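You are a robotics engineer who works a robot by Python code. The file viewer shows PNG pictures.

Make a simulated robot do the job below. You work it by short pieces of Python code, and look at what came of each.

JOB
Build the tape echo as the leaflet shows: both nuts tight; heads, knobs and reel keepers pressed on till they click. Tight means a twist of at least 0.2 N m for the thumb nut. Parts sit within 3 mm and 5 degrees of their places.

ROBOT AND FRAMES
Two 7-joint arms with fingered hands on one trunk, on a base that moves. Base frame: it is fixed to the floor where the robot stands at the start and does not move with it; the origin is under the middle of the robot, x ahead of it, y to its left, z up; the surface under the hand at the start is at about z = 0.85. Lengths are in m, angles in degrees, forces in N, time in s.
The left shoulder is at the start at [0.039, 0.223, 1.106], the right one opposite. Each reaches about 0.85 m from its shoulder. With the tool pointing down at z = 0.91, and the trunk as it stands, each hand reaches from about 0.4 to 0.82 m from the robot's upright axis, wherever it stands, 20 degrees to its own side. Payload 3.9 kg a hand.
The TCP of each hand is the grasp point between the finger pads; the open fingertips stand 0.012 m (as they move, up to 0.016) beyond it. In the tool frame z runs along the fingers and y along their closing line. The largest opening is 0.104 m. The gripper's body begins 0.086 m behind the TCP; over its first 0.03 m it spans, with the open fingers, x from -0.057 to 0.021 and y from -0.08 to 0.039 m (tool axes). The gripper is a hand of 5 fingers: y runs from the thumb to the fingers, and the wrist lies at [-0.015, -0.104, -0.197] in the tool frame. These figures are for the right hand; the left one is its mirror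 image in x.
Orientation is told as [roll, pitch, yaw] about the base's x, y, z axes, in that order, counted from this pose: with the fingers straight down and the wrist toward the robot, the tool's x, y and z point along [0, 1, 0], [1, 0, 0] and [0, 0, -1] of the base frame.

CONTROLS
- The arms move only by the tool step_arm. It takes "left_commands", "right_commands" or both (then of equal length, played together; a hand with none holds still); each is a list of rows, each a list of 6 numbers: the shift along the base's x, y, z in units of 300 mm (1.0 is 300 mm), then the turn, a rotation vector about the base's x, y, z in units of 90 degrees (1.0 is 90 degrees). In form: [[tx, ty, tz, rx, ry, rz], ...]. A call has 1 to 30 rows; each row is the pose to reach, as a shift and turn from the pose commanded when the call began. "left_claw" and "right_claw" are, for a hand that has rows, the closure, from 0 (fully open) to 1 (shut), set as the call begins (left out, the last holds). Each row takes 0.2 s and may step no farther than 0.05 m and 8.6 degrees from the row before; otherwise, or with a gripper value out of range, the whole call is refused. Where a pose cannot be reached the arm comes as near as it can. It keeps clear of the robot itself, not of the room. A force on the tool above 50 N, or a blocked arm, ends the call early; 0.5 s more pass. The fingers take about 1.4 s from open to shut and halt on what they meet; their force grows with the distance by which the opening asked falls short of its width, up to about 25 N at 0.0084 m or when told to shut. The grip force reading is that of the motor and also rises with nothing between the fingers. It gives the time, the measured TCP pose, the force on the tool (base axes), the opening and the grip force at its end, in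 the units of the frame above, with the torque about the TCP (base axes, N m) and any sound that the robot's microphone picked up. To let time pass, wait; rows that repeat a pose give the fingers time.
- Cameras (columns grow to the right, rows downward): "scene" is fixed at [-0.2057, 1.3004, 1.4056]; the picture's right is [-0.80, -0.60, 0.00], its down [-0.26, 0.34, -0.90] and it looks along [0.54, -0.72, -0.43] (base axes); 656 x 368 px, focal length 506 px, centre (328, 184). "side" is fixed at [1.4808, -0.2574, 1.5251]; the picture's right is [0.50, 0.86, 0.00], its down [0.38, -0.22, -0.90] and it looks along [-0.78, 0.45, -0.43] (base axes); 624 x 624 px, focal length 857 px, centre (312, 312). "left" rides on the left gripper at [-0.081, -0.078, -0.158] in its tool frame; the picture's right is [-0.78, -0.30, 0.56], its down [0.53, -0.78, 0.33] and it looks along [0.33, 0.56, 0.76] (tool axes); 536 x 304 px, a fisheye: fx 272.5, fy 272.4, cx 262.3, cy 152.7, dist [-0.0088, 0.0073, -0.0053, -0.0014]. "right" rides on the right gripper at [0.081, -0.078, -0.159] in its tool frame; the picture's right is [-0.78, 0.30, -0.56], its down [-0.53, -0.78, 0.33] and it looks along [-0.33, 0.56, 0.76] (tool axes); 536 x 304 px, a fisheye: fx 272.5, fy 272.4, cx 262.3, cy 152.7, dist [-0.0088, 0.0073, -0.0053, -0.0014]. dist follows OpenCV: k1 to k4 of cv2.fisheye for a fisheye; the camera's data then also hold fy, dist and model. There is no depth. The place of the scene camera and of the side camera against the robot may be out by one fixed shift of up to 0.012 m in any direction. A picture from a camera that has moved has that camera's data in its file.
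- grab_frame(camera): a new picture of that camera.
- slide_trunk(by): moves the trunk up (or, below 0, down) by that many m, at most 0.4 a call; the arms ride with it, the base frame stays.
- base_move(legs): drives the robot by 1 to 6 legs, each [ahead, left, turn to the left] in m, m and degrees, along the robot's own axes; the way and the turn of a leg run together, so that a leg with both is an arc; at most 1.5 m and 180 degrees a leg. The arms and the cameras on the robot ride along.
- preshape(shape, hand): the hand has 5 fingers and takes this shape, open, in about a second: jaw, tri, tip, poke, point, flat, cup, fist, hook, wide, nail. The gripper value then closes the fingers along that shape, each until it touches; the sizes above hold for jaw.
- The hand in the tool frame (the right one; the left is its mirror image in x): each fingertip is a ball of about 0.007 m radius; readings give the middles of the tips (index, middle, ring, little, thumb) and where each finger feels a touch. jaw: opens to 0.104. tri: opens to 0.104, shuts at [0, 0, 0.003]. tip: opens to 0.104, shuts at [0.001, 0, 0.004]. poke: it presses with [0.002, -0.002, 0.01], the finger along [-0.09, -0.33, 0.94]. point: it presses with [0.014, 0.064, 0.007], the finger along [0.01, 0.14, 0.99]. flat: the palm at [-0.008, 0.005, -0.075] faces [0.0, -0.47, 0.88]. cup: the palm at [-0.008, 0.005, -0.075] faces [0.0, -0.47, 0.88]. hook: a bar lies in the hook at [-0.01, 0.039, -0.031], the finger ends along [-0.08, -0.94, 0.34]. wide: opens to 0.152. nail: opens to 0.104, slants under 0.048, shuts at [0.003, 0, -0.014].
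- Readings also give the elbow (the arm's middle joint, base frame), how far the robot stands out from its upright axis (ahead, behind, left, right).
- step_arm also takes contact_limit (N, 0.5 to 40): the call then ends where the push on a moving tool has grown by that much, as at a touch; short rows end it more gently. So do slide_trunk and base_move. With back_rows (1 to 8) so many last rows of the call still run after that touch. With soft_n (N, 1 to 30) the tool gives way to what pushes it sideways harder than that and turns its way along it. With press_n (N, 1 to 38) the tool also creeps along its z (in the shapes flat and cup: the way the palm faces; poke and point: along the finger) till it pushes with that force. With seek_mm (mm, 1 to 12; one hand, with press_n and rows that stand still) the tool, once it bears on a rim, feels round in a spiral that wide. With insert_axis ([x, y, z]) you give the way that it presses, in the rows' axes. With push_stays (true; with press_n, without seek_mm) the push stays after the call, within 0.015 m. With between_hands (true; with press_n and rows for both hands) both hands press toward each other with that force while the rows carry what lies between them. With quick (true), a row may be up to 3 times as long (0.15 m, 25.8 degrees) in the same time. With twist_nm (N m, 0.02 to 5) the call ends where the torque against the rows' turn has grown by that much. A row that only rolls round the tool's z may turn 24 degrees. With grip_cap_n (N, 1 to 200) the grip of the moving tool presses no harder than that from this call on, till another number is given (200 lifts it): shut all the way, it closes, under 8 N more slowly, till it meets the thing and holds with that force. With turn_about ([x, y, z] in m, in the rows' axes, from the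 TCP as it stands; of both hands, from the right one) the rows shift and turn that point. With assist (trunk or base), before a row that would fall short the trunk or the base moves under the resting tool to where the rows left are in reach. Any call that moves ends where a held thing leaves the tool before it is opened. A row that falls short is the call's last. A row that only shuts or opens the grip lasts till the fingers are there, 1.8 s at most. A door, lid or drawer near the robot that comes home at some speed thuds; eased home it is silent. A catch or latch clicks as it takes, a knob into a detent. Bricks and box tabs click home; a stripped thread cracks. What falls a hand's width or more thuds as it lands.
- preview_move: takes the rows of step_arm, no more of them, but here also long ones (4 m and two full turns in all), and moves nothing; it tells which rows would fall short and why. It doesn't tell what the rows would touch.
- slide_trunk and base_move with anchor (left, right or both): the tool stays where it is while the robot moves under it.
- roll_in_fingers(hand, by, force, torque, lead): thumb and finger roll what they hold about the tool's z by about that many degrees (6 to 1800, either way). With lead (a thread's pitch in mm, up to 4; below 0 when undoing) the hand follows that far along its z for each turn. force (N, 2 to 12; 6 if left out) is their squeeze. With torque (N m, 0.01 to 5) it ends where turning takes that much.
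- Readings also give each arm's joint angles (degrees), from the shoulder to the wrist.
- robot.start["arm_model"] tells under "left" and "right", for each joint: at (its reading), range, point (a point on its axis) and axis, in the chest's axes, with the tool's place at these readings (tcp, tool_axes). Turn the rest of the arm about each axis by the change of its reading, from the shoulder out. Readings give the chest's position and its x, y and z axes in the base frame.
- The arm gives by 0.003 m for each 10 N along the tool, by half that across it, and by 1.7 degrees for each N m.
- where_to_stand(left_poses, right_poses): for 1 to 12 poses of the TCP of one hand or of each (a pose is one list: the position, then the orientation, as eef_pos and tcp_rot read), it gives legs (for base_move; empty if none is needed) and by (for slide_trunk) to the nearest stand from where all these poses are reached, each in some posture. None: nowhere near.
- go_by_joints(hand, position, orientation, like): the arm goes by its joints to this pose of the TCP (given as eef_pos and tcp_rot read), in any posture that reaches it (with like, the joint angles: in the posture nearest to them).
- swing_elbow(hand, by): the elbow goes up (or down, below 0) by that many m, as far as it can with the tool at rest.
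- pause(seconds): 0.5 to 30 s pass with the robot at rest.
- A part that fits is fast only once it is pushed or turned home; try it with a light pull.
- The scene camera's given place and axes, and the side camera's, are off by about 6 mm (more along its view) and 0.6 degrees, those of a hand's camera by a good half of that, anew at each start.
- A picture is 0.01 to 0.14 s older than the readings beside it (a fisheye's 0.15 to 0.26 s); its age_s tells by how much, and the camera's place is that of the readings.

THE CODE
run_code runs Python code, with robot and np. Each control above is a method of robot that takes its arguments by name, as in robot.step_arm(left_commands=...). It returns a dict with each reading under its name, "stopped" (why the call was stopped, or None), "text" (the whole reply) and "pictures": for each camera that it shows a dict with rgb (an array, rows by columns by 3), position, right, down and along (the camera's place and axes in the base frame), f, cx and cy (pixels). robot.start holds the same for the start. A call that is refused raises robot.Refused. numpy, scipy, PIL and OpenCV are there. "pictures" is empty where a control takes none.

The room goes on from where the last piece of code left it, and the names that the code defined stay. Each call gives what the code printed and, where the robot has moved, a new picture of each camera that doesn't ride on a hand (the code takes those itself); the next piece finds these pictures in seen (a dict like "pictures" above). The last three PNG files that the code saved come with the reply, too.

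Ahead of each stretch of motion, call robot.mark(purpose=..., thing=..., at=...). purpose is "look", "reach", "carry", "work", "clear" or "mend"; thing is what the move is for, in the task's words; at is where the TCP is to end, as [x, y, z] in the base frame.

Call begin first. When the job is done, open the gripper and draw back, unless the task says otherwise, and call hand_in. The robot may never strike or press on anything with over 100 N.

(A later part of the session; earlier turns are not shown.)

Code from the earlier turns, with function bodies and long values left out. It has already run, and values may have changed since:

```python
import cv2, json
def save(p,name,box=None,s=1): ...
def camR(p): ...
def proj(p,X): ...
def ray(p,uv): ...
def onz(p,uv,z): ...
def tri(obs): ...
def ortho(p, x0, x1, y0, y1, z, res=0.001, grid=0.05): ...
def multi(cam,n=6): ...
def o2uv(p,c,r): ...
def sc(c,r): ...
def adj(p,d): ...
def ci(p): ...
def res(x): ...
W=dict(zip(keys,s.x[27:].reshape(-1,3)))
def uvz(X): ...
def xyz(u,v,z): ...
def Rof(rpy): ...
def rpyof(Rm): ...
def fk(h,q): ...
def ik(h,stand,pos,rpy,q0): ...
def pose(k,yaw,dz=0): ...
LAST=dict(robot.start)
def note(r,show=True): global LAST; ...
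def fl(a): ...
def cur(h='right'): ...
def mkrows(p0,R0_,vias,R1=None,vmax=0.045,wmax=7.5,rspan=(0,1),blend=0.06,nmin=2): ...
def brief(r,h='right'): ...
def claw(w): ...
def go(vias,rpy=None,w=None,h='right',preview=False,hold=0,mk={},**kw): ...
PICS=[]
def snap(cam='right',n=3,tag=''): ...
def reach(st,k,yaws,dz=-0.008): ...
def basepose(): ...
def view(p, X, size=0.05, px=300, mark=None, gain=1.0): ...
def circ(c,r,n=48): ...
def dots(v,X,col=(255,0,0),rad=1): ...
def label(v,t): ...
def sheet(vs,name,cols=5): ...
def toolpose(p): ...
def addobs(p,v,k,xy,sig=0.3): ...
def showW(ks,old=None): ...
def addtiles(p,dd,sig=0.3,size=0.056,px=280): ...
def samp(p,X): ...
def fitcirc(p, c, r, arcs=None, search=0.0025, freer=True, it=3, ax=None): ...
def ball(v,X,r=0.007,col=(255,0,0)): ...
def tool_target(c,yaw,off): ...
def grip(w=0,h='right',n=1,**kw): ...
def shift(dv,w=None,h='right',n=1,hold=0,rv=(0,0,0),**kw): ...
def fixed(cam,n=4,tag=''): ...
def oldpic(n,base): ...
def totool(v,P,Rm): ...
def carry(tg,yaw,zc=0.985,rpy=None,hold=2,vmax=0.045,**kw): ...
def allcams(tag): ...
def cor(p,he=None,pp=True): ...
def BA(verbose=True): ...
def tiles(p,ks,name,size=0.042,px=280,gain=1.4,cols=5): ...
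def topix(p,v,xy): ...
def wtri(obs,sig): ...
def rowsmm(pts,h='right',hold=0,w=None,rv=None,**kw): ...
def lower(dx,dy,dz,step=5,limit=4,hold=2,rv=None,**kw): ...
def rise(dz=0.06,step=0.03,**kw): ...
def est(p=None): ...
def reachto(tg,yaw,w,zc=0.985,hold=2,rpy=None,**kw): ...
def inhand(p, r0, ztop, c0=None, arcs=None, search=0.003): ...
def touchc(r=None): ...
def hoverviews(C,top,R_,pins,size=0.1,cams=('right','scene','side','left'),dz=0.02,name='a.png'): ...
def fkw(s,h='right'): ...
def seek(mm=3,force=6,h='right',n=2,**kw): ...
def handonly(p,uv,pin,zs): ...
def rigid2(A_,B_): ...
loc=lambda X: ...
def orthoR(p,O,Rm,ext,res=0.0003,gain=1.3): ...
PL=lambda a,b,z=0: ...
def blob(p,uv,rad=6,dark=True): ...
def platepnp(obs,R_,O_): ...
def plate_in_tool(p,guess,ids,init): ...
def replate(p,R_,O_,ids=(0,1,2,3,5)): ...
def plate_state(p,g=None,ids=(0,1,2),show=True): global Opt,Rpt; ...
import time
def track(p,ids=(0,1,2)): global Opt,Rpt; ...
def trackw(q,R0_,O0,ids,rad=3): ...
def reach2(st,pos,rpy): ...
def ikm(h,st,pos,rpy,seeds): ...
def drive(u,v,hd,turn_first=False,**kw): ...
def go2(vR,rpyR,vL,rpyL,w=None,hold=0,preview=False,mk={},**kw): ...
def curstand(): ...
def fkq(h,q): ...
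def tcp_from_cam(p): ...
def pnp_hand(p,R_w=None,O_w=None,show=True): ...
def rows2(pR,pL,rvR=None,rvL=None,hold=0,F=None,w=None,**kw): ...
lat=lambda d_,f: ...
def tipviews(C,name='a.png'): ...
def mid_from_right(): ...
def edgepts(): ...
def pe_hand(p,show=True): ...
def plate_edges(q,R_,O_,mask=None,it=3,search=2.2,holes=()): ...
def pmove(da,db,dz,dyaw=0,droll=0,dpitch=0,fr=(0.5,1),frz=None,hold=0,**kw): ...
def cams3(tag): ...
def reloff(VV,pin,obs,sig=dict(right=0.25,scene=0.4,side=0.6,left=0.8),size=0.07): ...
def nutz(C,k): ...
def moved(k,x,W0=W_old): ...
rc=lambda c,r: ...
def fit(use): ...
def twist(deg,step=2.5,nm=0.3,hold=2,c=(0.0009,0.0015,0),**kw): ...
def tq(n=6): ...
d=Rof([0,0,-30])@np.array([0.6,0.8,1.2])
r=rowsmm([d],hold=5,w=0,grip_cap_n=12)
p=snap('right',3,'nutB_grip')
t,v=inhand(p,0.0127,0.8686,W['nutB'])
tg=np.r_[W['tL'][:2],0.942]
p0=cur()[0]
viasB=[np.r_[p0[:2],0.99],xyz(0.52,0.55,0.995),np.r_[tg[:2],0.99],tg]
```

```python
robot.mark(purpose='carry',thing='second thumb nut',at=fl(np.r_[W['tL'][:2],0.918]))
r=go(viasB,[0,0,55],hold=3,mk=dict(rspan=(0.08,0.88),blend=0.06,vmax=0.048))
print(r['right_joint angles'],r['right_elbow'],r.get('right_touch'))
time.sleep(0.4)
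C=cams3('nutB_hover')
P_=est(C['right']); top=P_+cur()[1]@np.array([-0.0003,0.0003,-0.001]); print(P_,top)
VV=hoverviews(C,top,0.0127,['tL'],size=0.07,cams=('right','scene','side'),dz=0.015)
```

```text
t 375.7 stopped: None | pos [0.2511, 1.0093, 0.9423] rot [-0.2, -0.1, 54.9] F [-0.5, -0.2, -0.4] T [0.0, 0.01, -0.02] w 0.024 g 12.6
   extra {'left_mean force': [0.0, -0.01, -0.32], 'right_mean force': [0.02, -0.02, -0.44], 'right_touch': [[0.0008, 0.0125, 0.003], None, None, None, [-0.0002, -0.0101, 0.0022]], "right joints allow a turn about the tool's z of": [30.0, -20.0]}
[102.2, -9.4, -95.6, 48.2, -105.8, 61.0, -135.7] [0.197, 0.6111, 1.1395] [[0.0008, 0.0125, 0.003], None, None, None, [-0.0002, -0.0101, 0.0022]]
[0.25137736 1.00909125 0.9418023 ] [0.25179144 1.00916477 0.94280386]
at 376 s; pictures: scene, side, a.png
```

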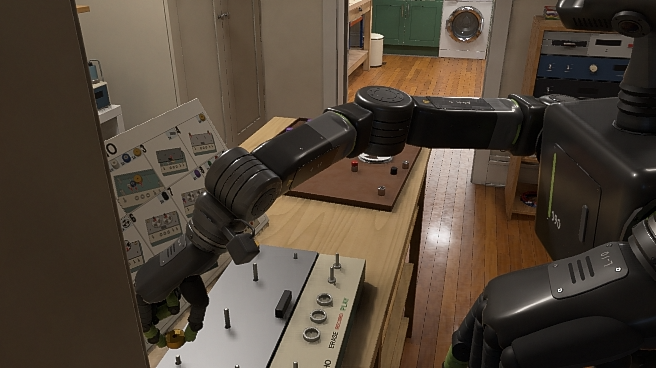

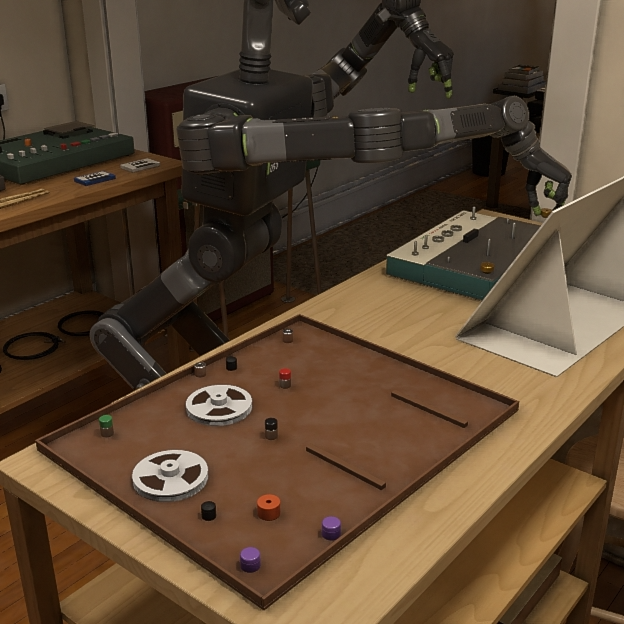

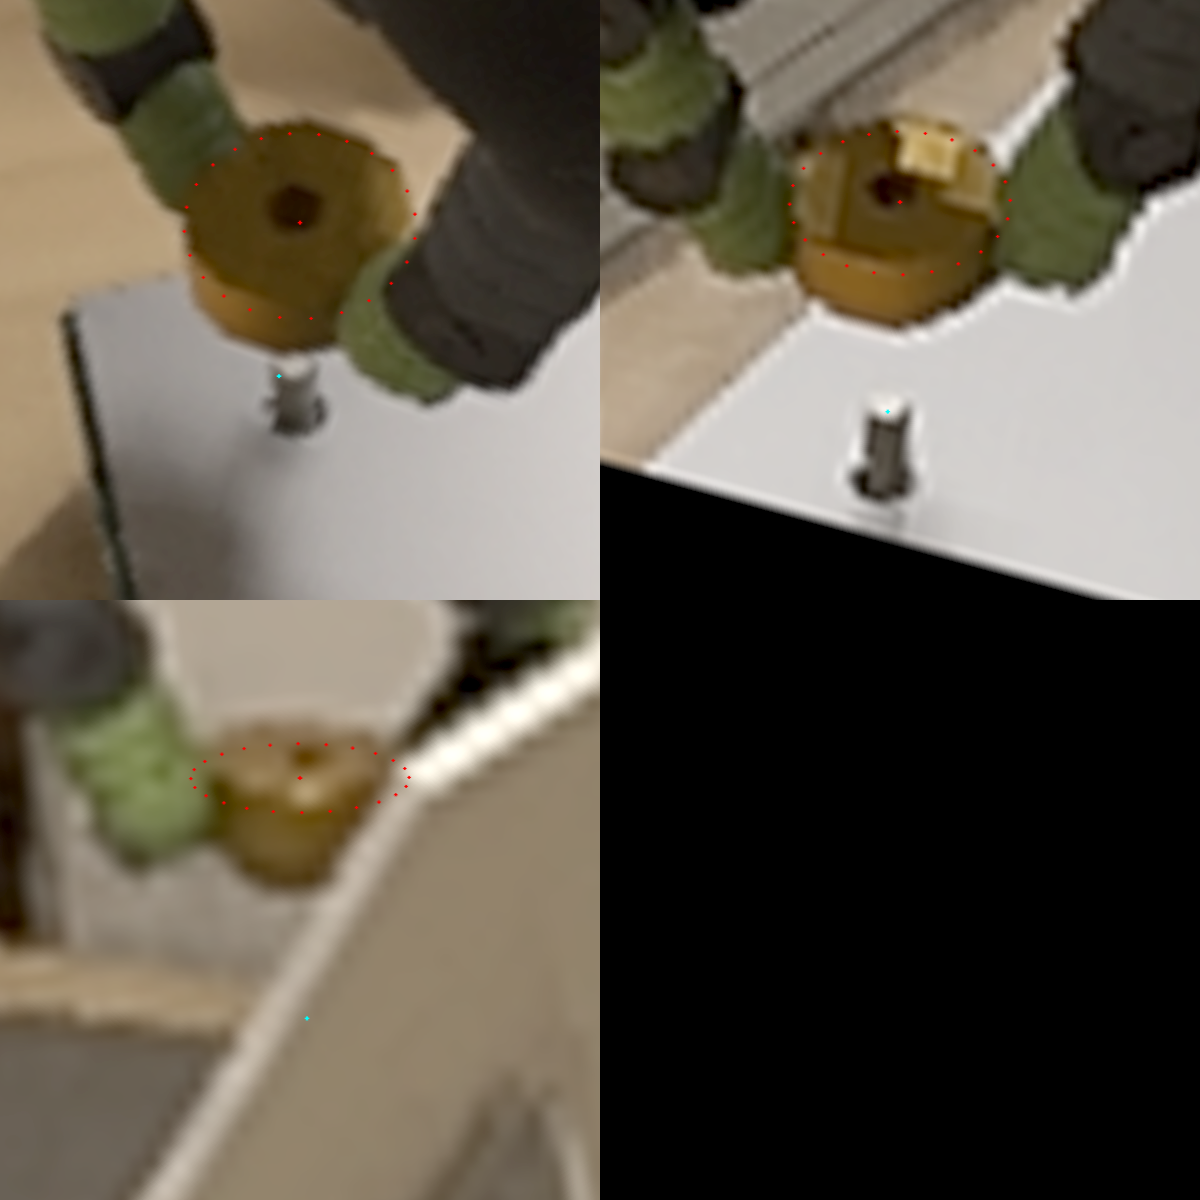

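```python
off=reloff(VV,W['tL'],{'right':((297,209),(294,367)),'scene':((295,192),(288,405))})
off=reloff(VV,W['tL'],{'right':((297,209),(294,367)),'scene':((295,192),(288,405)),'side':((301,156),None)})
for k in ('right','scene'): print(k,VV[k]['along'],VV[k]['right'])
```

```text
part top [0.2502 1.0109 0.9453] res px [[0.01, 0.1], [-0.17, -0.22]] sd [0.56 0.2  0.69] offset [  0.39   0.73 -33.02]
part top [0.2504 1.0109 0.945 ] res px [[0.54, 0.17], [-1.17, 0.72], [0.23, -1.99]] sd [0.35 0.2  0.4 ] offset [  0.15   0.74 -32.7 ]
right [ 0.55749274  0.09540653 -0.82468142] [ 0.16868271 -0.9856704   0.        ]
scene [ 0.63966978 -0.39265006 -0.66079384] [-0.52313761 -0.85224823  0.        ]
at 376 s; pictures: none, as the robot has not moved
```

```python
r=lower(0.3,0.7,26.5,step=4.5,limit=3,hold=2)
print(r.get('right_touch'))
C=cams3('nutB_low'); vs=nutz(C,'tL'); print(est(C['right']))
```

```text
t 377.5 stopped: None | pos [0.2516, 1.0113, 0.9159] rot [-0.2, -0.1, 54.9] F [0.1, 0.0, 1.4] T [0.01, 0.01, 0.03] w 0.024 g 12.0
   extra {'left_mean force': [0.04, 0.15, 0.17], 'right_mean force': [0.0, 1.32, 0.84], 'right_touch': [[0.0003, 0.0129, 0.003], None, None, None, [0.0008, -0.0115, 0.0025]], "right joints allow a turn about the tool's z of": [30.0, -20.0]}
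   moved [  0.5   2.  -26.4]
[[0.0003, 0.0129, 0.003], None, None, None, [0.0008, -0.0115, 0.0025]]
[0.25121716 1.01140275 0.91554531]
at 378 s; pictures: scene, side, a.png
```

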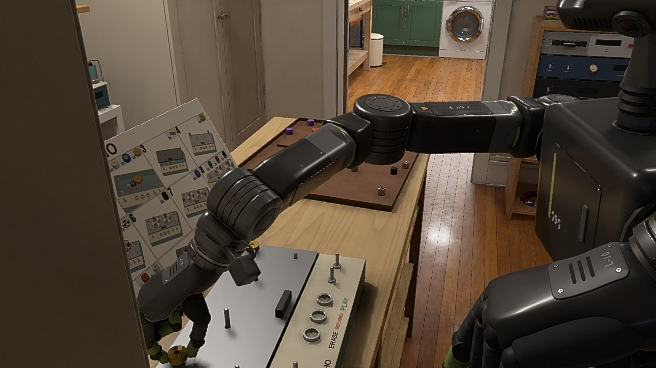

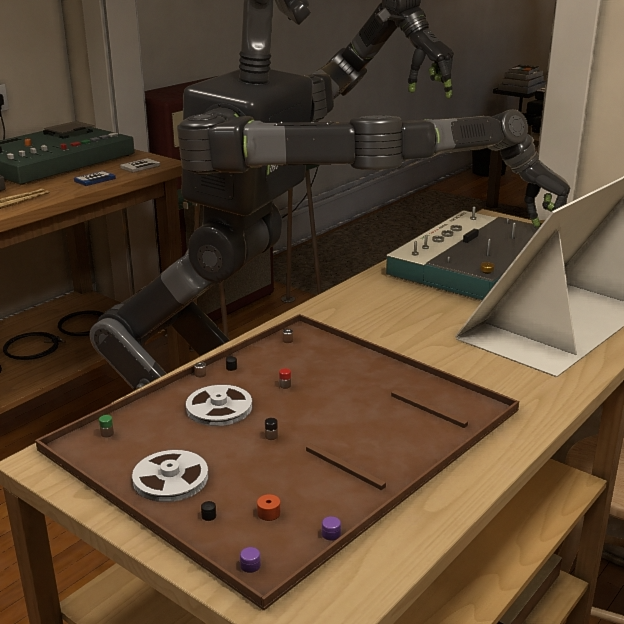

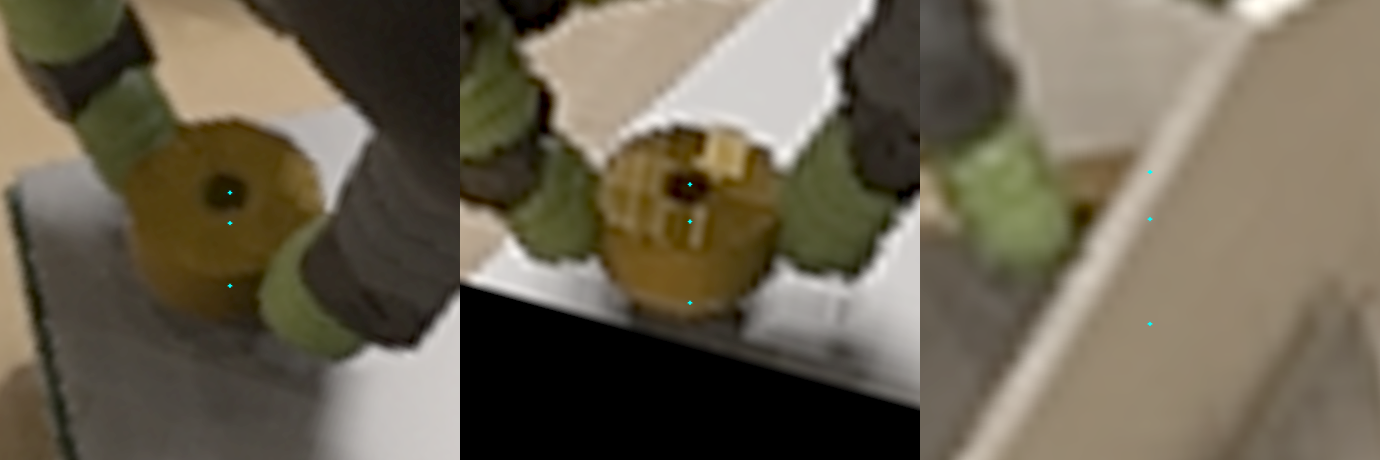

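```python
robot.mark(purpose='work',thing='second thumb nut',at=fl(np.r_[cur()[0][:2],0.9135]))
r=note(robot.roll_in_fingers(hand='right',by=1080,lead=0.7)); brief(r)
C=cams3('nutB_roll1'); vs=nutz(C,'tL'); print(est(C['right']))
```

```text
t 427.1 stopped: None | pos [0.2513, 1.0104, 0.9136] rot [-0.2, 0.0, 54.9] F [-0.3, -0.6, 0.7] T [0.0, 0.04, 0.0] w 0.0292 g 0.0
   extra {'fingers rolled': 1080.0, 'strokes': 25}
[0.25135228 1.0103618  0.91330596]
at 427 s; pictures: scene, side, a.png
```

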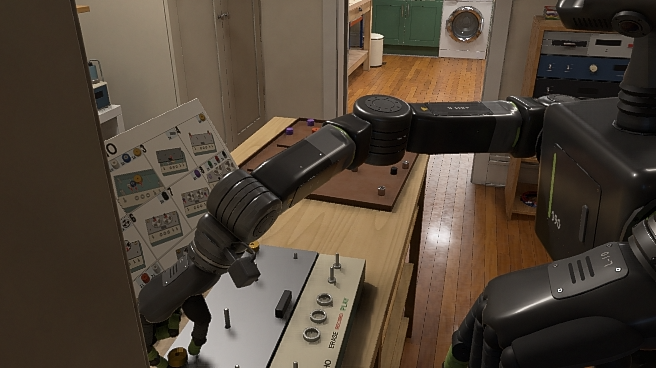

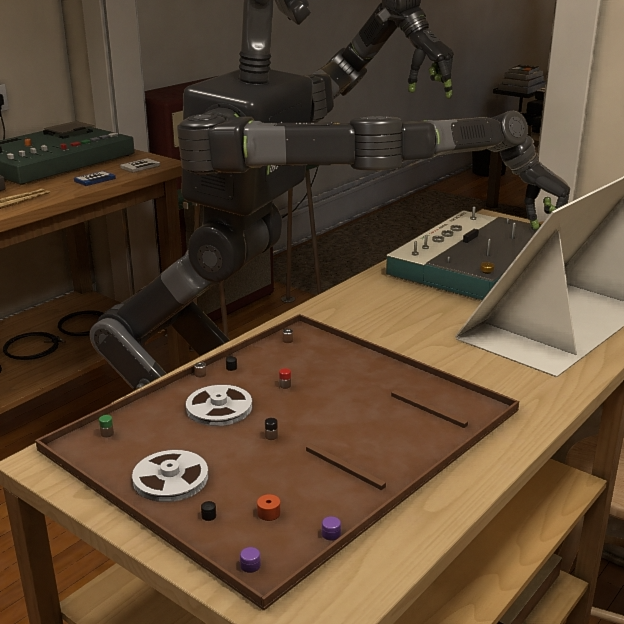

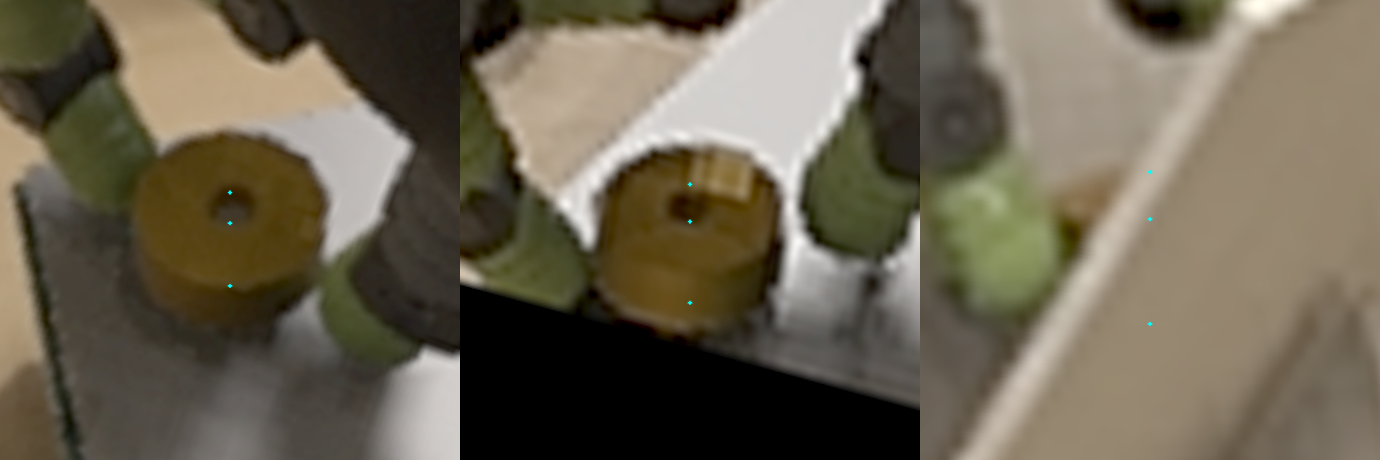

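```python
r=note(robot.roll_in_fingers(hand='right',by=1100,lead=0.1)); brief(r)
C=cams3('nutB_roll2'); vs=nutz(C,'tL'); print(est(C['right']))
```

```text
t 451.1 stopped: the wrist has no room to roll | pos [0.2516, 1.0108, 0.9125] rot [-0.3, -0.2, 54.8] F [0.8, -0.5, 3.4] T [0.05, -0.08, 0.0] w 0.0221 g 8.9
   extra {'left_mean force': [0.01, -0.1, -0.02], 'right_mean force': [0.83, 0.11, 3.94], 'right_touch': [[0.0015, 0.0146, 0.0062], None, None, None, [-0.0003, -0.0132, 0.0023]], 'fingers rolled': 305.0, 'strokes': 8}
[0.25142997 1.01083041 0.91234128]
at 451 s; pictures: scene, side, a.png
```

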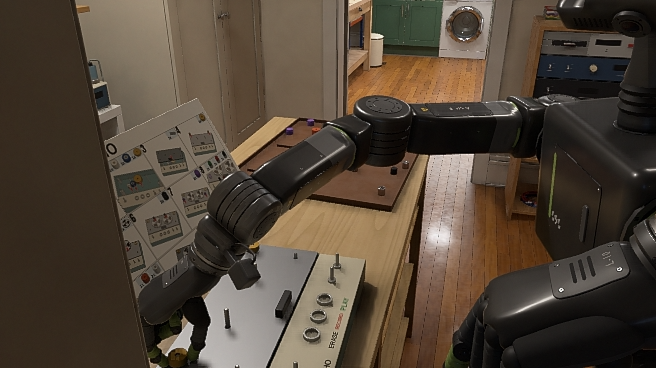

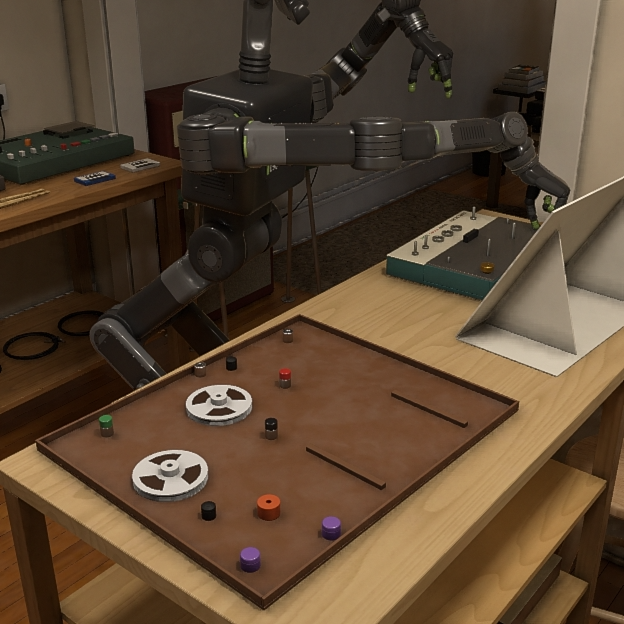

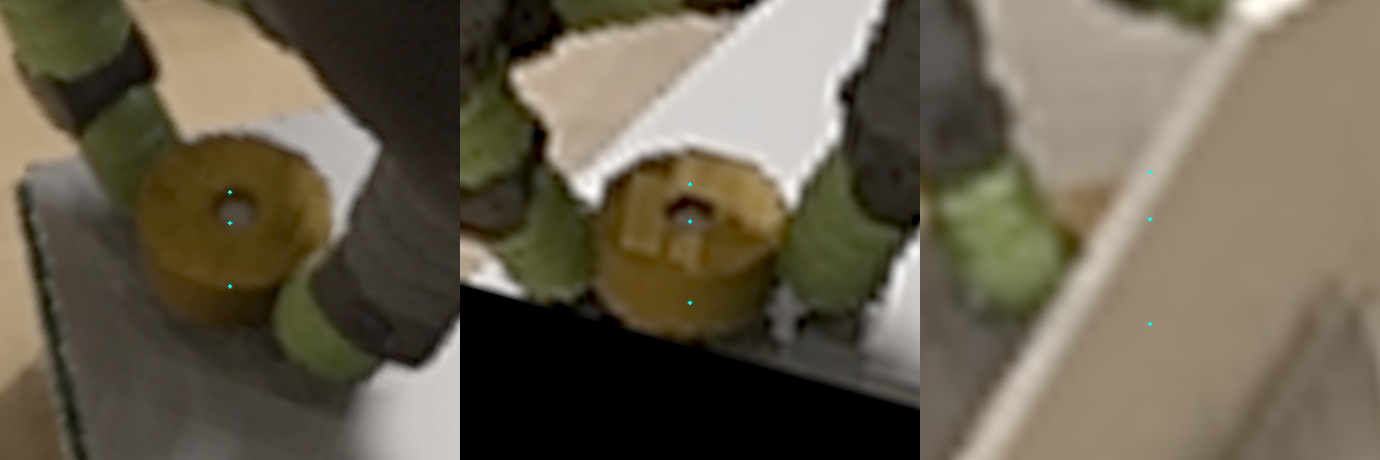

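```python
vs=[]
def big(p,X,size=0.03,g=2.2):
    v=view(cor(p),X,size,450,gain=g); return v
pa=[p for p in PICS if p['tag'] in('nutA_around','nutA_tw20')]
pb=[p for p in PICS if p['tag'] in('nutB_low','nutB_roll1','nutB_roll2')]
for p in pa: vs.append(big(p,np.r_[0.3642,0.7595,0.9137]))
vs.append(big(C['scene'],np.r_[W['tR'][:2],0.9137]))
for p in pb[1:]: vs.append(big(p,np.r_[W['tL'][:2],0.915]))
vs.append(big(C['scene'],np.r_[W['tL'][:2],0.9137]))
sheet(vs,'a.png',3)
print(LAST['text'])
```

```text
clock: 451.1
left_eef_pos: [-0.1685, 1.0143, 1.1172]
left_tcp_rot: [0.0, 0.2, 20.4]
left_ft_force: [0.4, -0.3, 0.6]
left_mean force: [0.01, -0.1, -0.02]
left_wrist_torque: [0.0, 0.02, 0.01]
left_grip_width: 0.0882
left_gripper_force: 0.1
left_shape: tip
left_fingertips: [[-0.0005, 0.0508, 0.0041], [0.0093, -0.0034, -0.0466], [0.0252, -0.0074, -0.0549], [0.0359, -0.0085, -0.0618], [-0.0001, -0.0522, 0.0029]]
left_joint angles: [102.3, 99.0, -47.7, 123.8, 108.9, -94.4, 16.1]
left_elbow: [-0.4959, 0.9761, 1.1161]
right_eef_pos: [0.2516, 1.0108, 0.9125]
right_tcp_rot: [-0.3, -0.2, 54.8]
right_ft_force: [0.8, -0.5, 3.4]
right_mean force: [0.83, 0.11, 3.94]
right_wrist_torque: [0.05, -0.08, 0.0]
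right_grip_width: 0.0221
right_gripper_force: 8.9
right_shape: tip
right_fingertips: [[0.0011, 0.0176, 0.0042], [-0.0077, -0.0024, -0.0593], [-0.0245, -0.0036, -0.0655], [-0.0376, -0.0055, -0.0702], [-0.0001, -0.0179, 0.0026]]
right_touch: [[0.0015, 0.0146, 0.0062], -, -, -, [-0.0003, -0.0132, 0.0023]]
right_joint angles: [99.4, -9.8, -97.4, 47.8, -107.7, 58.3, -134.2]
right_elbow: [0.1989, 0.6151, 1.1227]
trunk travel left (down, up): [-0.226, 0.165]
robot x, y, heading: [-0.179, 0.5249, 35.2]
stands out: [0.68, 0.405, 0.62, 0.284]
chest position: [-0.1814, 0.5285, 1.11]
chest axes: [[0.813, 0.5738, -0.0991], [-0.5769, 0.8168, -0.0025], [0.0795, 0.0592, 0.9951]]
fingers rolled: 305.0
strokes: 8
stopped: the wrist has no room to roll
at 451 s; pictures: a.png
```

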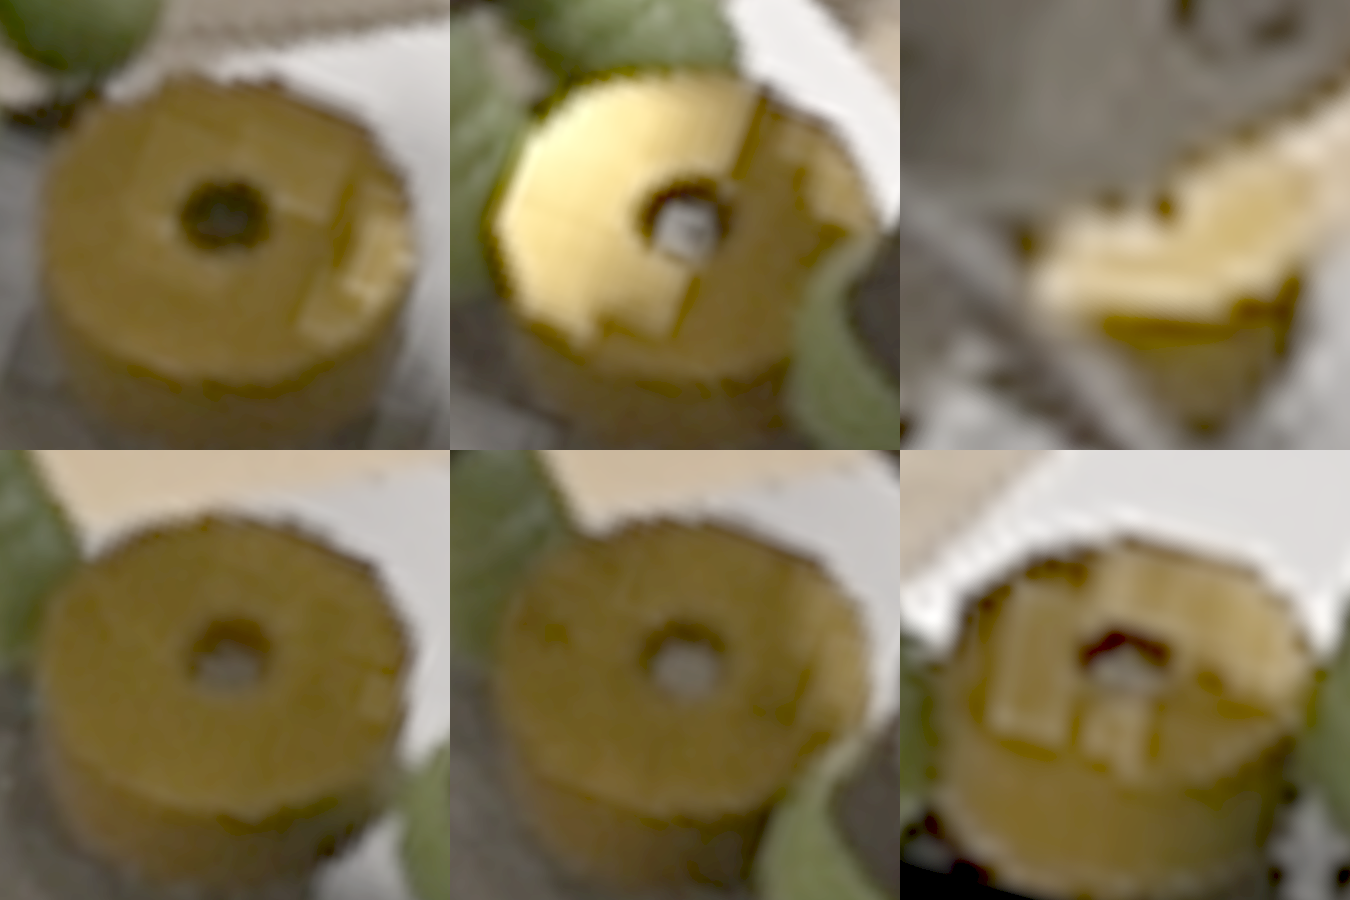

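```python
r=rowsmm([[0,0,0.5],[0,0,1.8]],w=0.029)
r=note(robot.roll_in_fingers(hand='right',by=400)); brief(r)
C=cams3('nutB_roll3'); print(est(C['right']))
vs=[big(pb[-1],np.r_[W['tL'][:2],0.915]),big(C['right'],np.r_[W['tL'][:2],0.915]),big(C['scene'],np.r_[W['tL'][:2],0.9137])]
sheet(vs,'a.png',3)
```

```text
t 453.1 stopped: None | pos [0.2527, 1.012, 0.9137] rot [-0.4, -0.1, 54.8] F [-0.7, -0.4, 0.0] T [0.01, 0.03, 0.0] w 0.03 g 0.1
   extra {"right joints allow a turn about the tool's z of": [30.0, -20.0]}
   moved [1.1 1.2 1.2]
t 460.1 stopped: it turns too hard, or the strokes slip, at about 0.14 N m | pos [0.2516, 1.0116, 0.913] rot [-0.3, -0.1, 54.8] F [0.2, 0.4, 1.0] T [0.02, 0.0, 0.0] w 0.0308 g 0.0
   extra {'left_mean force': [0.06, -0.15, -0.14], 'right_mean force': [0.54, 0.05, -0.18], 'fingers rolled': 58.0, 'strokes': 2}
[0.25169223 1.01154218 0.91346994]
at 460 s; pictures: scene, side, a.png
```

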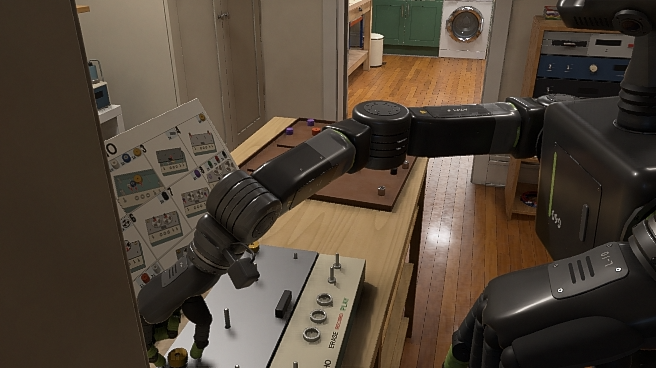

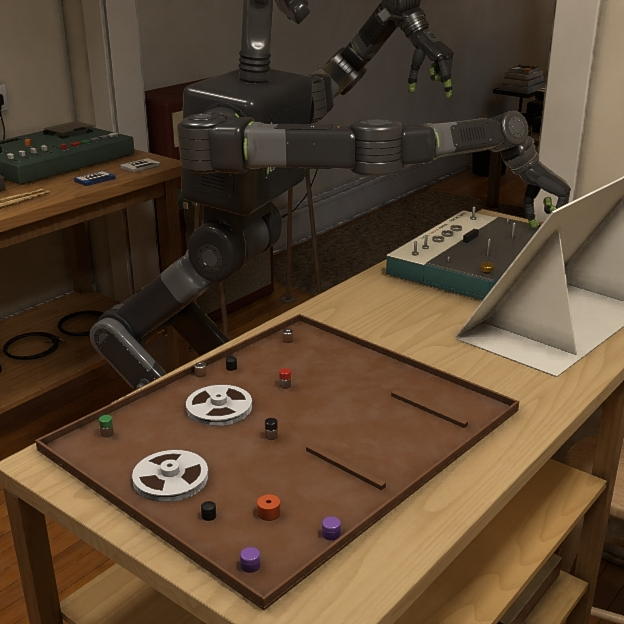

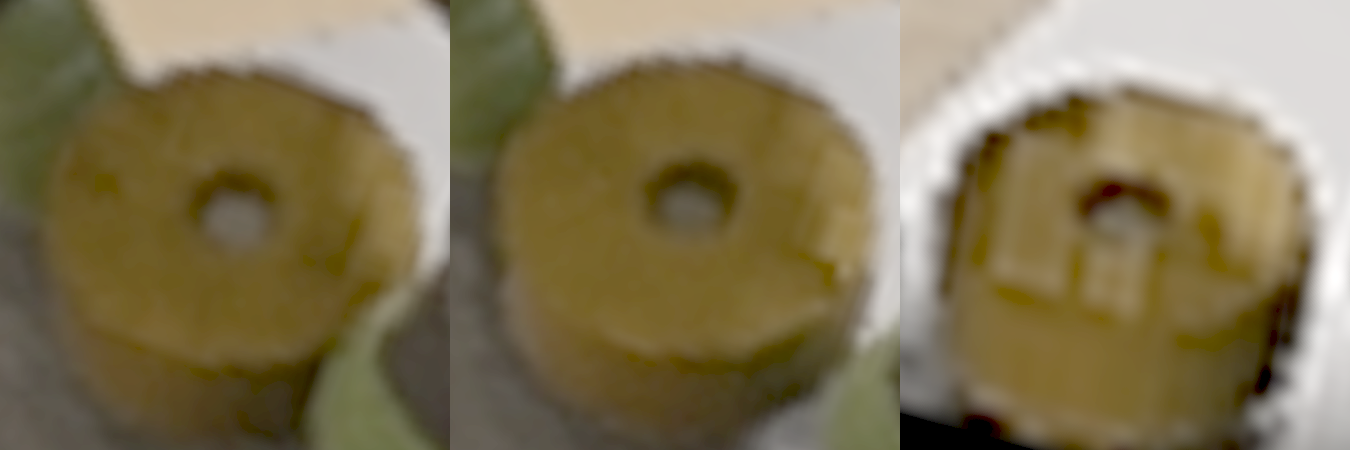

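```python
def prevturn(seq,dz=0):
    rows=[[0,0,dz/0.3,0,0,a/90.] for a in seq]
    print(robot.preview_move(right_commands=rows)['text'])
prevturn([5,10,15,18,21,24,27])
prevturn([8,16,8,0,-8,-16,-20,-24,-28,-32,-36,-40,-45])
for st in [(0.011,0.554,35.2),(0.011,0.62,35.2),(0.011,0.554,45)]:
  for yaw in (15,25,35,55,70,80): print(st,yaw,reach2(st,W['tL'],[0,0,yaw]))
```

```text
every row is in reach
right fingertips at the last pose, as now bent (base frame): [[0.255, 1.034, 0.91], [0.259, 1.008, 0.963], [0.275, 1.001, 0.972], [0.286, 1.001, 0.979], [0.249, 0.988, 0.91]]
right hand would fall short: row 12, 13 (row 12: joint 2 at its end (1 is at the shoulder); short by 0.002 m and 5.0 degrees; no clear posture reaches the last pose from here; it does with the base 0.1 m ahead and 0.0 to the left; it does with the tool turned by [30.0, 5.0, 0.0] degrees about the base axes; with assist the robot looks for a place from which the rows are in reach)
right fingertips at the last pose, as now bent (base frame): [[0.274, 1.016, 0.91], [0.25, 1.004, 0.963], [0.249, 0.986, 0.972], [0.252, 0.975, 0.979], [0.228, 1.008, 0.91]]
(0.011, 0.554, 35.2) 15 ([96.0, -21.0, -90.0, 36.0, -127.0, 80.0, -100.0], np.float64(13.1), 2)
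(0.011, 0.554, 35.2) 25 ([96.0, -21.0, -90.0, 35.0, -124.0, 75.0, -110.0], np.float64(2.4), 2)
(0.011, 0.554, 35.2) 35 ([99.0, -18.0, -98.0, 39.0, -114.0, 68.0, -116.0], np.float64(0.0), 5)
(0.011, 0.554, 35.2) 55 ([99.0, -11.0, -97.0, 46.0, -108.0, 58.0, -136.0], np.float64(0.0), 12)
(0.011, 0.554, 35.2) 70 ([98.0, -9.0, -94.0, 45.0, -99.0, 54.0, -157.0], np.float64(0.0), 14)
(0.011, 0.554, 35.2) 80 ([98.0, -8.0, -96.0, 44.0, -90.0, 50.0, -170.0], np.float64(4.2), 2)
(0.011, 0.62, 35.2) 15 ([103.0, -10.0, -103.0, 55.0, -113.0, 80.0, -91.0], np.float64(0.0), 13)
(0.011, 0.62, 35.2) 25 ([103.0, -6.0, -102.0, 60.0, -114.0, 75.0, -98.0], np.float64(0.0), 17)
(0.011, 0.62, 35.2) 35 ([103.0, -2.0, -101.0, 64.0, -114.0, 69.0, -106.0], np.float64(0.0), 21)
(0.011, 0.62, 35.2) 55 ([101.0, 3.0, -99.0, 67.0, -110.0, 59.0, -128.0], np.float64(0.0), 26)
(0.011, 0.62, 35.2) 70 ([100.0, 5.0, -97.0, 65.0, -102.0, 53.0, -149.0], np.float64(0.0), 23)
(0.011, 0.62, 35.2) 80 ([98.0, 6.0, -93.0, 62.0, -95.0, 52.0, -166.0], np.float64(0.0), 6)
(0.011, 0.554, 45) 15 ([102.0, -9.0, -103.0, 46.0, -113.0, 82.0, -91.0], np.float64(0.0), 14)
(0.011, 0.554, 45) 25 ([102.0, -5.0, -103.0, 53.0, -114.0, 76.0, -97.0], np.float64(0.0), 18)
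(0.011, 0.554, 45) 35 ([102.0, -1.0, -102.0, 58.0, -114.0, 71.0, -104.0], np.float64(0.0), 22)
(0.011, 0.554, 45) 55 ([101.0, 5.0, -100.0, 62.0, -111.0, 61.0, -124.0], np.float64(0.0), 28)
(0.011, 0.554, 45) 70 ([100.0, 8.0, -98.0, 62.0, -104.0, 54.0, -144.0], np.float64(0.0), 28)
(0.011, 0.554, 45) 80 ([98.0, 9.0, -95.0, 60.0, -98.0, 52.0, -160.0], np.float64(0.0), 12)
at 460 s; pictures: scene, side
```

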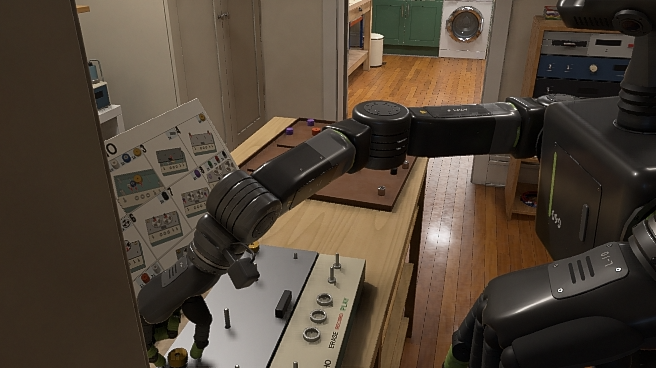

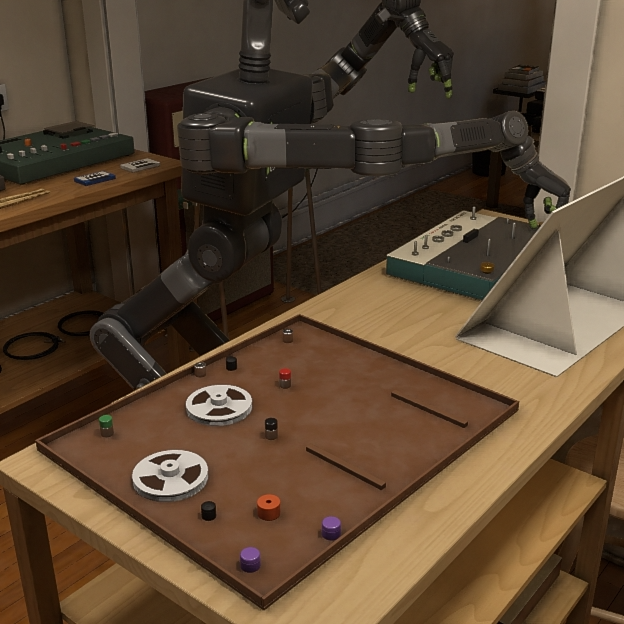

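```python
nB=np.array([0.2513,1.0114,0.9137])
tgB=tool_target(np.r_[nB[:2],0.9142],74,[0.0005,0.0015,0])
robot.mark(purpose='reach',thing='second thumb nut',at=fl(tgB))
r=rowsmm([[0,0,5],[0,0,12],[0,0,17]],rv=[[0,0,3],[0,0,11],[0,0,19]])
r=note(robot.preshape(shape='tri',hand='right')); brief(r)
d=(tgB-cur()[0])*1000; print(d)
r=rowsmm([[d[0]*f,d[1]*f,d[2]*g] for f,g in [(0.3,0.05),(0.6,0.25),(1,0.55),(1,0.85),(1,1)]],hold=3,w=0.042)
print(r['right_fingertips'],r.get('right_touch'))
C=cams3('nutB_tri')
t,v=inhand(C['right'],0.0127,0.9137,nB); print(est(C['right']))
v2=view(cor(C['scene']),nB,0.07,500,gain=1.5); sheet([v,v2],'a.png',2)
```

```text
t 461.3 stopped: None | pos [0.2531, 1.0118, 0.9297] rot [-0.3, 0.0, 73.8] F [0.0, 0.6, -0.3] T [0.02, -0.01, 0.01] w 0.0324 g 0.0
   extra {"right joints allow a turn about the tool's z of": [50.0, 0.0]}
   moved [ 1.5  0.2 16.7]
t 462.2 stopped: None | pos [0.2521, 1.0127, 0.9301] rot [-0.2, -0.3, 73.8] F [-0.1, 0.0, 0.1] T [0.02, 0.02, 0.0] w 0.0994 g 0.0
[ -0.73282519  -2.87971122 -15.9       ]
t 464.0 stopped: None | pos [0.2515, 1.0086, 0.9163] rot [-0.2, -0.3, 73.8] F [0.0, 0.3, 1.2] T [-0.02, 0.03, 0.04] w 0.0424 g 0.2
   extra {'left_mean force': [-0.06, -0.13, 0.15], 'right_mean force': [-0.25, 0.12, -0.3], "right joints allow a turn about the tool's z of": [50.0, 0.0]}
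   moved [ -0.6  -4.1 -13.8]
[[0.0077, 0.0282, 0.0039], [-0.0094, 0.0278, 0.0045], [-0.0247, -0.0077, -0.0563], [-0.0361, -0.0078, -0.0618], [0.0, -0.0287, 0.0036]] None
top centre [0.2522 1.0121 0.9137] r 12.90 e 0.07 in tool [-0.7  4.3  0.6]
[0.25092165 1.00839393 0.91528129]
at 464 s; pictures: scene, side, a.png
```

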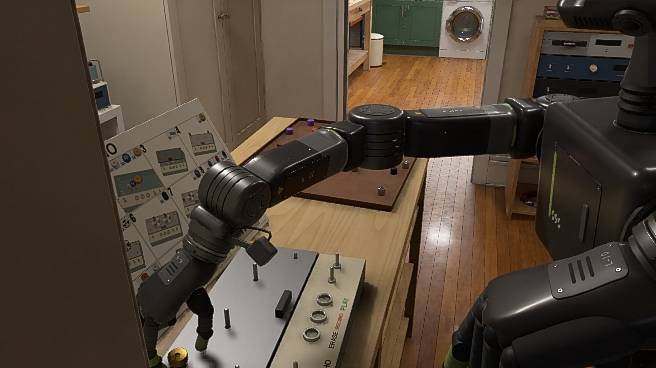

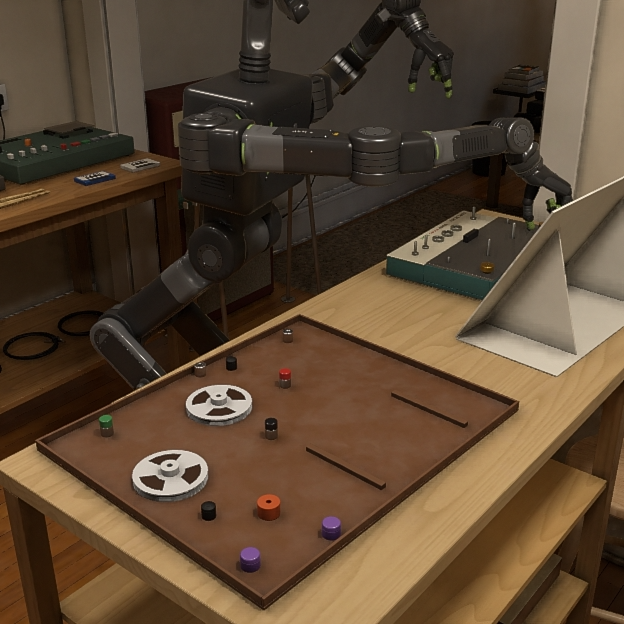

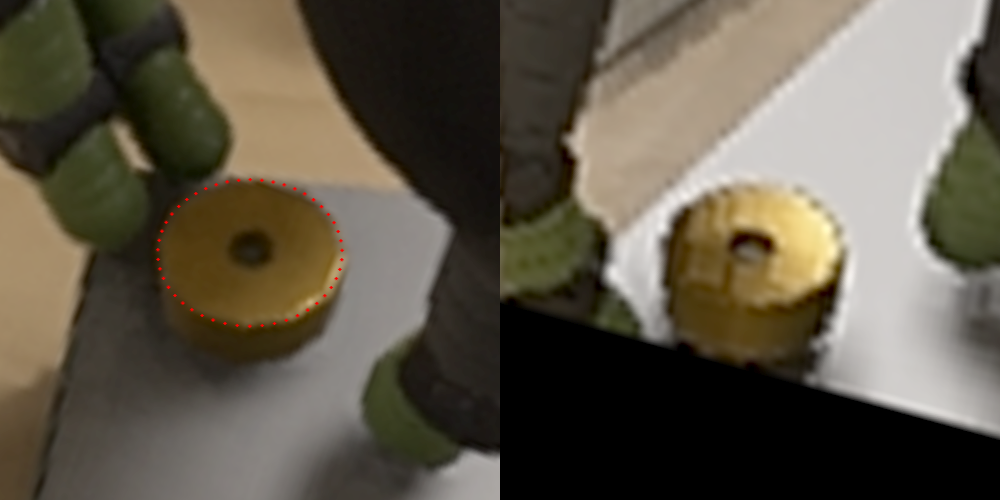

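```python
robot.mark(purpose='work',thing='second thumb nut',at=fl(tgB))
d=Rof([0,0,74])@np.array([-0.2,2.4,1.3])
r=rowsmm([d],hold=5,w=0,grip_cap_n=18)
print(r['right_fingertips'],r.get('right_touch'),touchc(r))
```

```text
t 465.7 stopped: None | pos [0.2511, 1.0115, 0.9129] rot [-0.2, -0.2, 73.9] F [0.1, 1.2, 0.4] T [0.03, -0.03, 0.06] w 0.0199 g 12.6
   extra {'left_mean force': [-0.22, -0.12, -0.09], 'right_mean force': [-0.04, 0.85, 0.21], 'right_touch': [[0.0055, 0.0126, 0.0044], [-0.0054, 0.0112, 0.0022], None, None, [0.0004, -0.0116, 0.0017]], "right joints allow a turn about the tool's z of": [50.0, 0.0]}
   moved [-0.4  2.9 -3.4]
[[0.0086, 0.0146, 0.0038], [-0.0102, 0.0155, 0.0021], [-0.025, -0.0067, -0.0589], [-0.0365, -0.008, -0.0653], [0.0, -0.0174, 0.0017]] [[0.0055, 0.0126, 0.0044], [-0.0054, 0.0112, 0.0022], None, None, [0.0004, -0.0116, 0.0017]] [ 1.5  0.8 12.5  2.8]
at 466 s; pictures: scene, side
```

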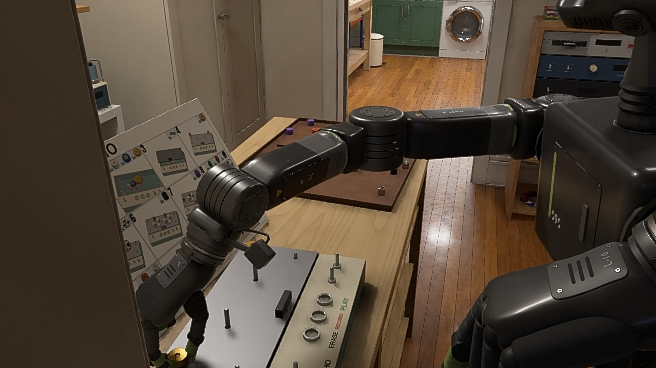

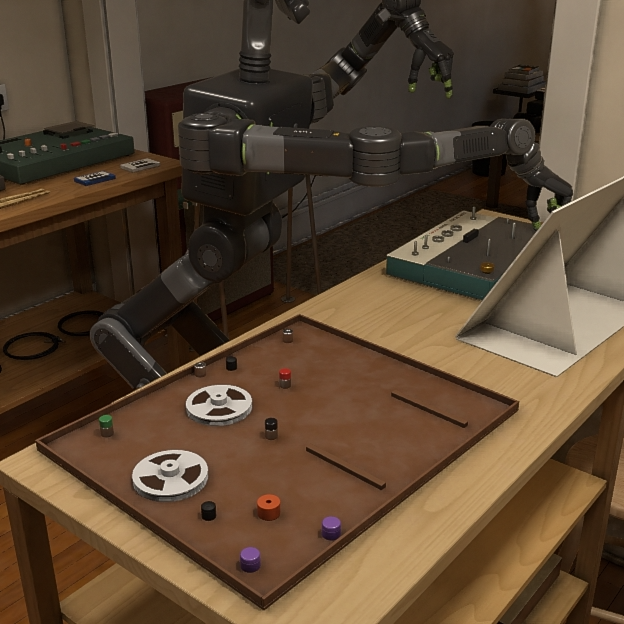

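```python
r=twist(35,nm=0.27,c=(0.001,0.001,0))
```

```text
t 471.5 stopped: None | pos [0.2521, 1.0106, 0.9128] rot [-0.5, -0.1, 39.3] F [3.8, -0.4, -0.2] T [0.06, -0.01, 0.27] w 0.0165 g 18.3
   extra {'left_mean force': [0.16, -0.29, 0.5], 'right_mean force': [2.77, -1.08, -0.12], 'right_touch': [[0.0072, 0.0103, 0.0031], [-0.0074, 0.0108, 0.0044], None, None, [-0.0005, -0.0125, 0.0015]], "right joints allow a turn about the tool's z of": [10.0, -40.0]}
   tips [[0.0086, 0.0146, 0.0038], [-0.0084, 0.0135, 0.0036], [-0.0251, -0.0044, -0.0655], [-0.0364, -0.0052, -0.0703], [-0.0018, -0.017, 0.0013]] [-0.5  0.2 12.7  3. ]
at 472 s; pictures: scene, side
```

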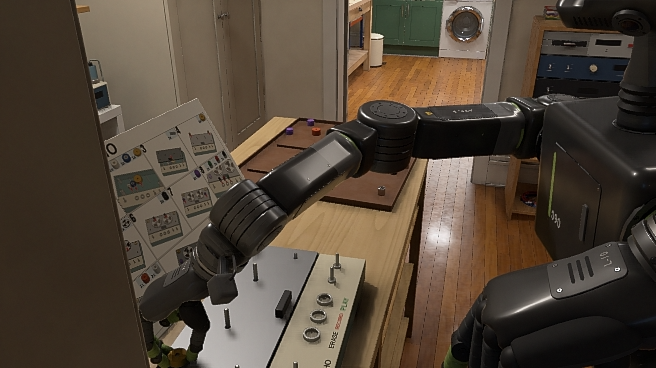

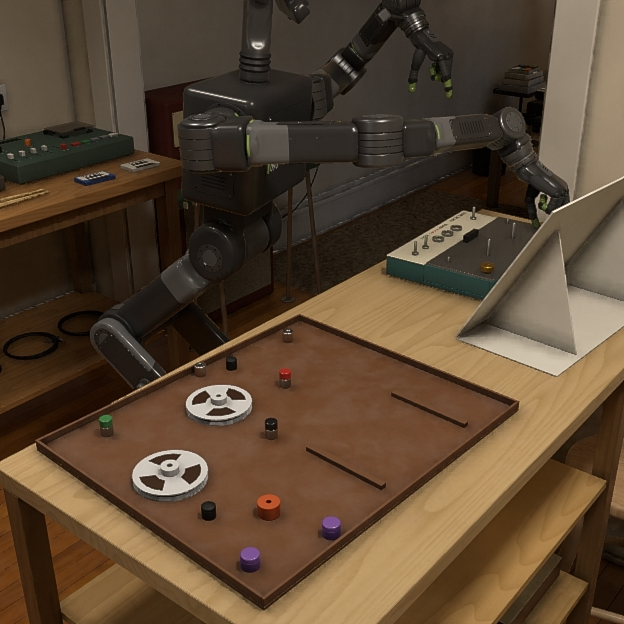

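```python
pT=snap('right',3,'nutB_tw35')
r=twist(7,nm=0.08,c=(0.0,0.0005,0))
pT2=snap('right',3,'nutB_tw42')
def topview(p,X,size=0.04,px=500,g=2.0):
    gx=(np.arange(px)-(px-1)/2)*size/px
    P=np.asarray(X)+gx[None,:,None]*np.array([0,-1,0])+gx[:,None,None]*np.array([-1,0,0])
    uv=proj(cor(p),P).astype(np.float32); im=cv2.remap(p['rgb'],uv[...,0],uv[...,1],cv2.INTER_CUBIC)
    return (255*(im/255.)**(1/g)).astype(np.uint8)
X=np.r_[0.2522,1.0118,0.9137]
sheet([topview(p,X) for p in (C['right'],pT,pT2)],'a.png',3)
```

```text
t 472.6 stopped: None | pos [0.2535, 1.0099, 0.9128] rot [-0.4, -0.2, 32.3] F [2.4, -1.8, -1.0] T [-0.01, 0.0, 0.3] w 0.0167 g 17.7
   extra {'left_mean force': [-0.08, 0.07, 0.37], 'right_mean force': [2.61, -2.2, -0.16], 'right_touch': [[0.0059, 0.0107, 0.0039], [-0.007, 0.0092, 0.0034], None, None, [-0.0006, -0.0132, 0.0017]], "right joints allow a turn about the tool's z of": [10.0, -40.0]}
   tips [[0.0081, 0.0149, 0.004], [-0.0088, 0.0141, 0.0034], [-0.0251, -0.0044, -0.0655], [-0.0364, -0.0052, -0.0703], [-0.0018, -0.017, 0.0013]] [ 0.7 -0.7 12.5  3. ]
at 473 s; pictures: scene, side, a.png
```

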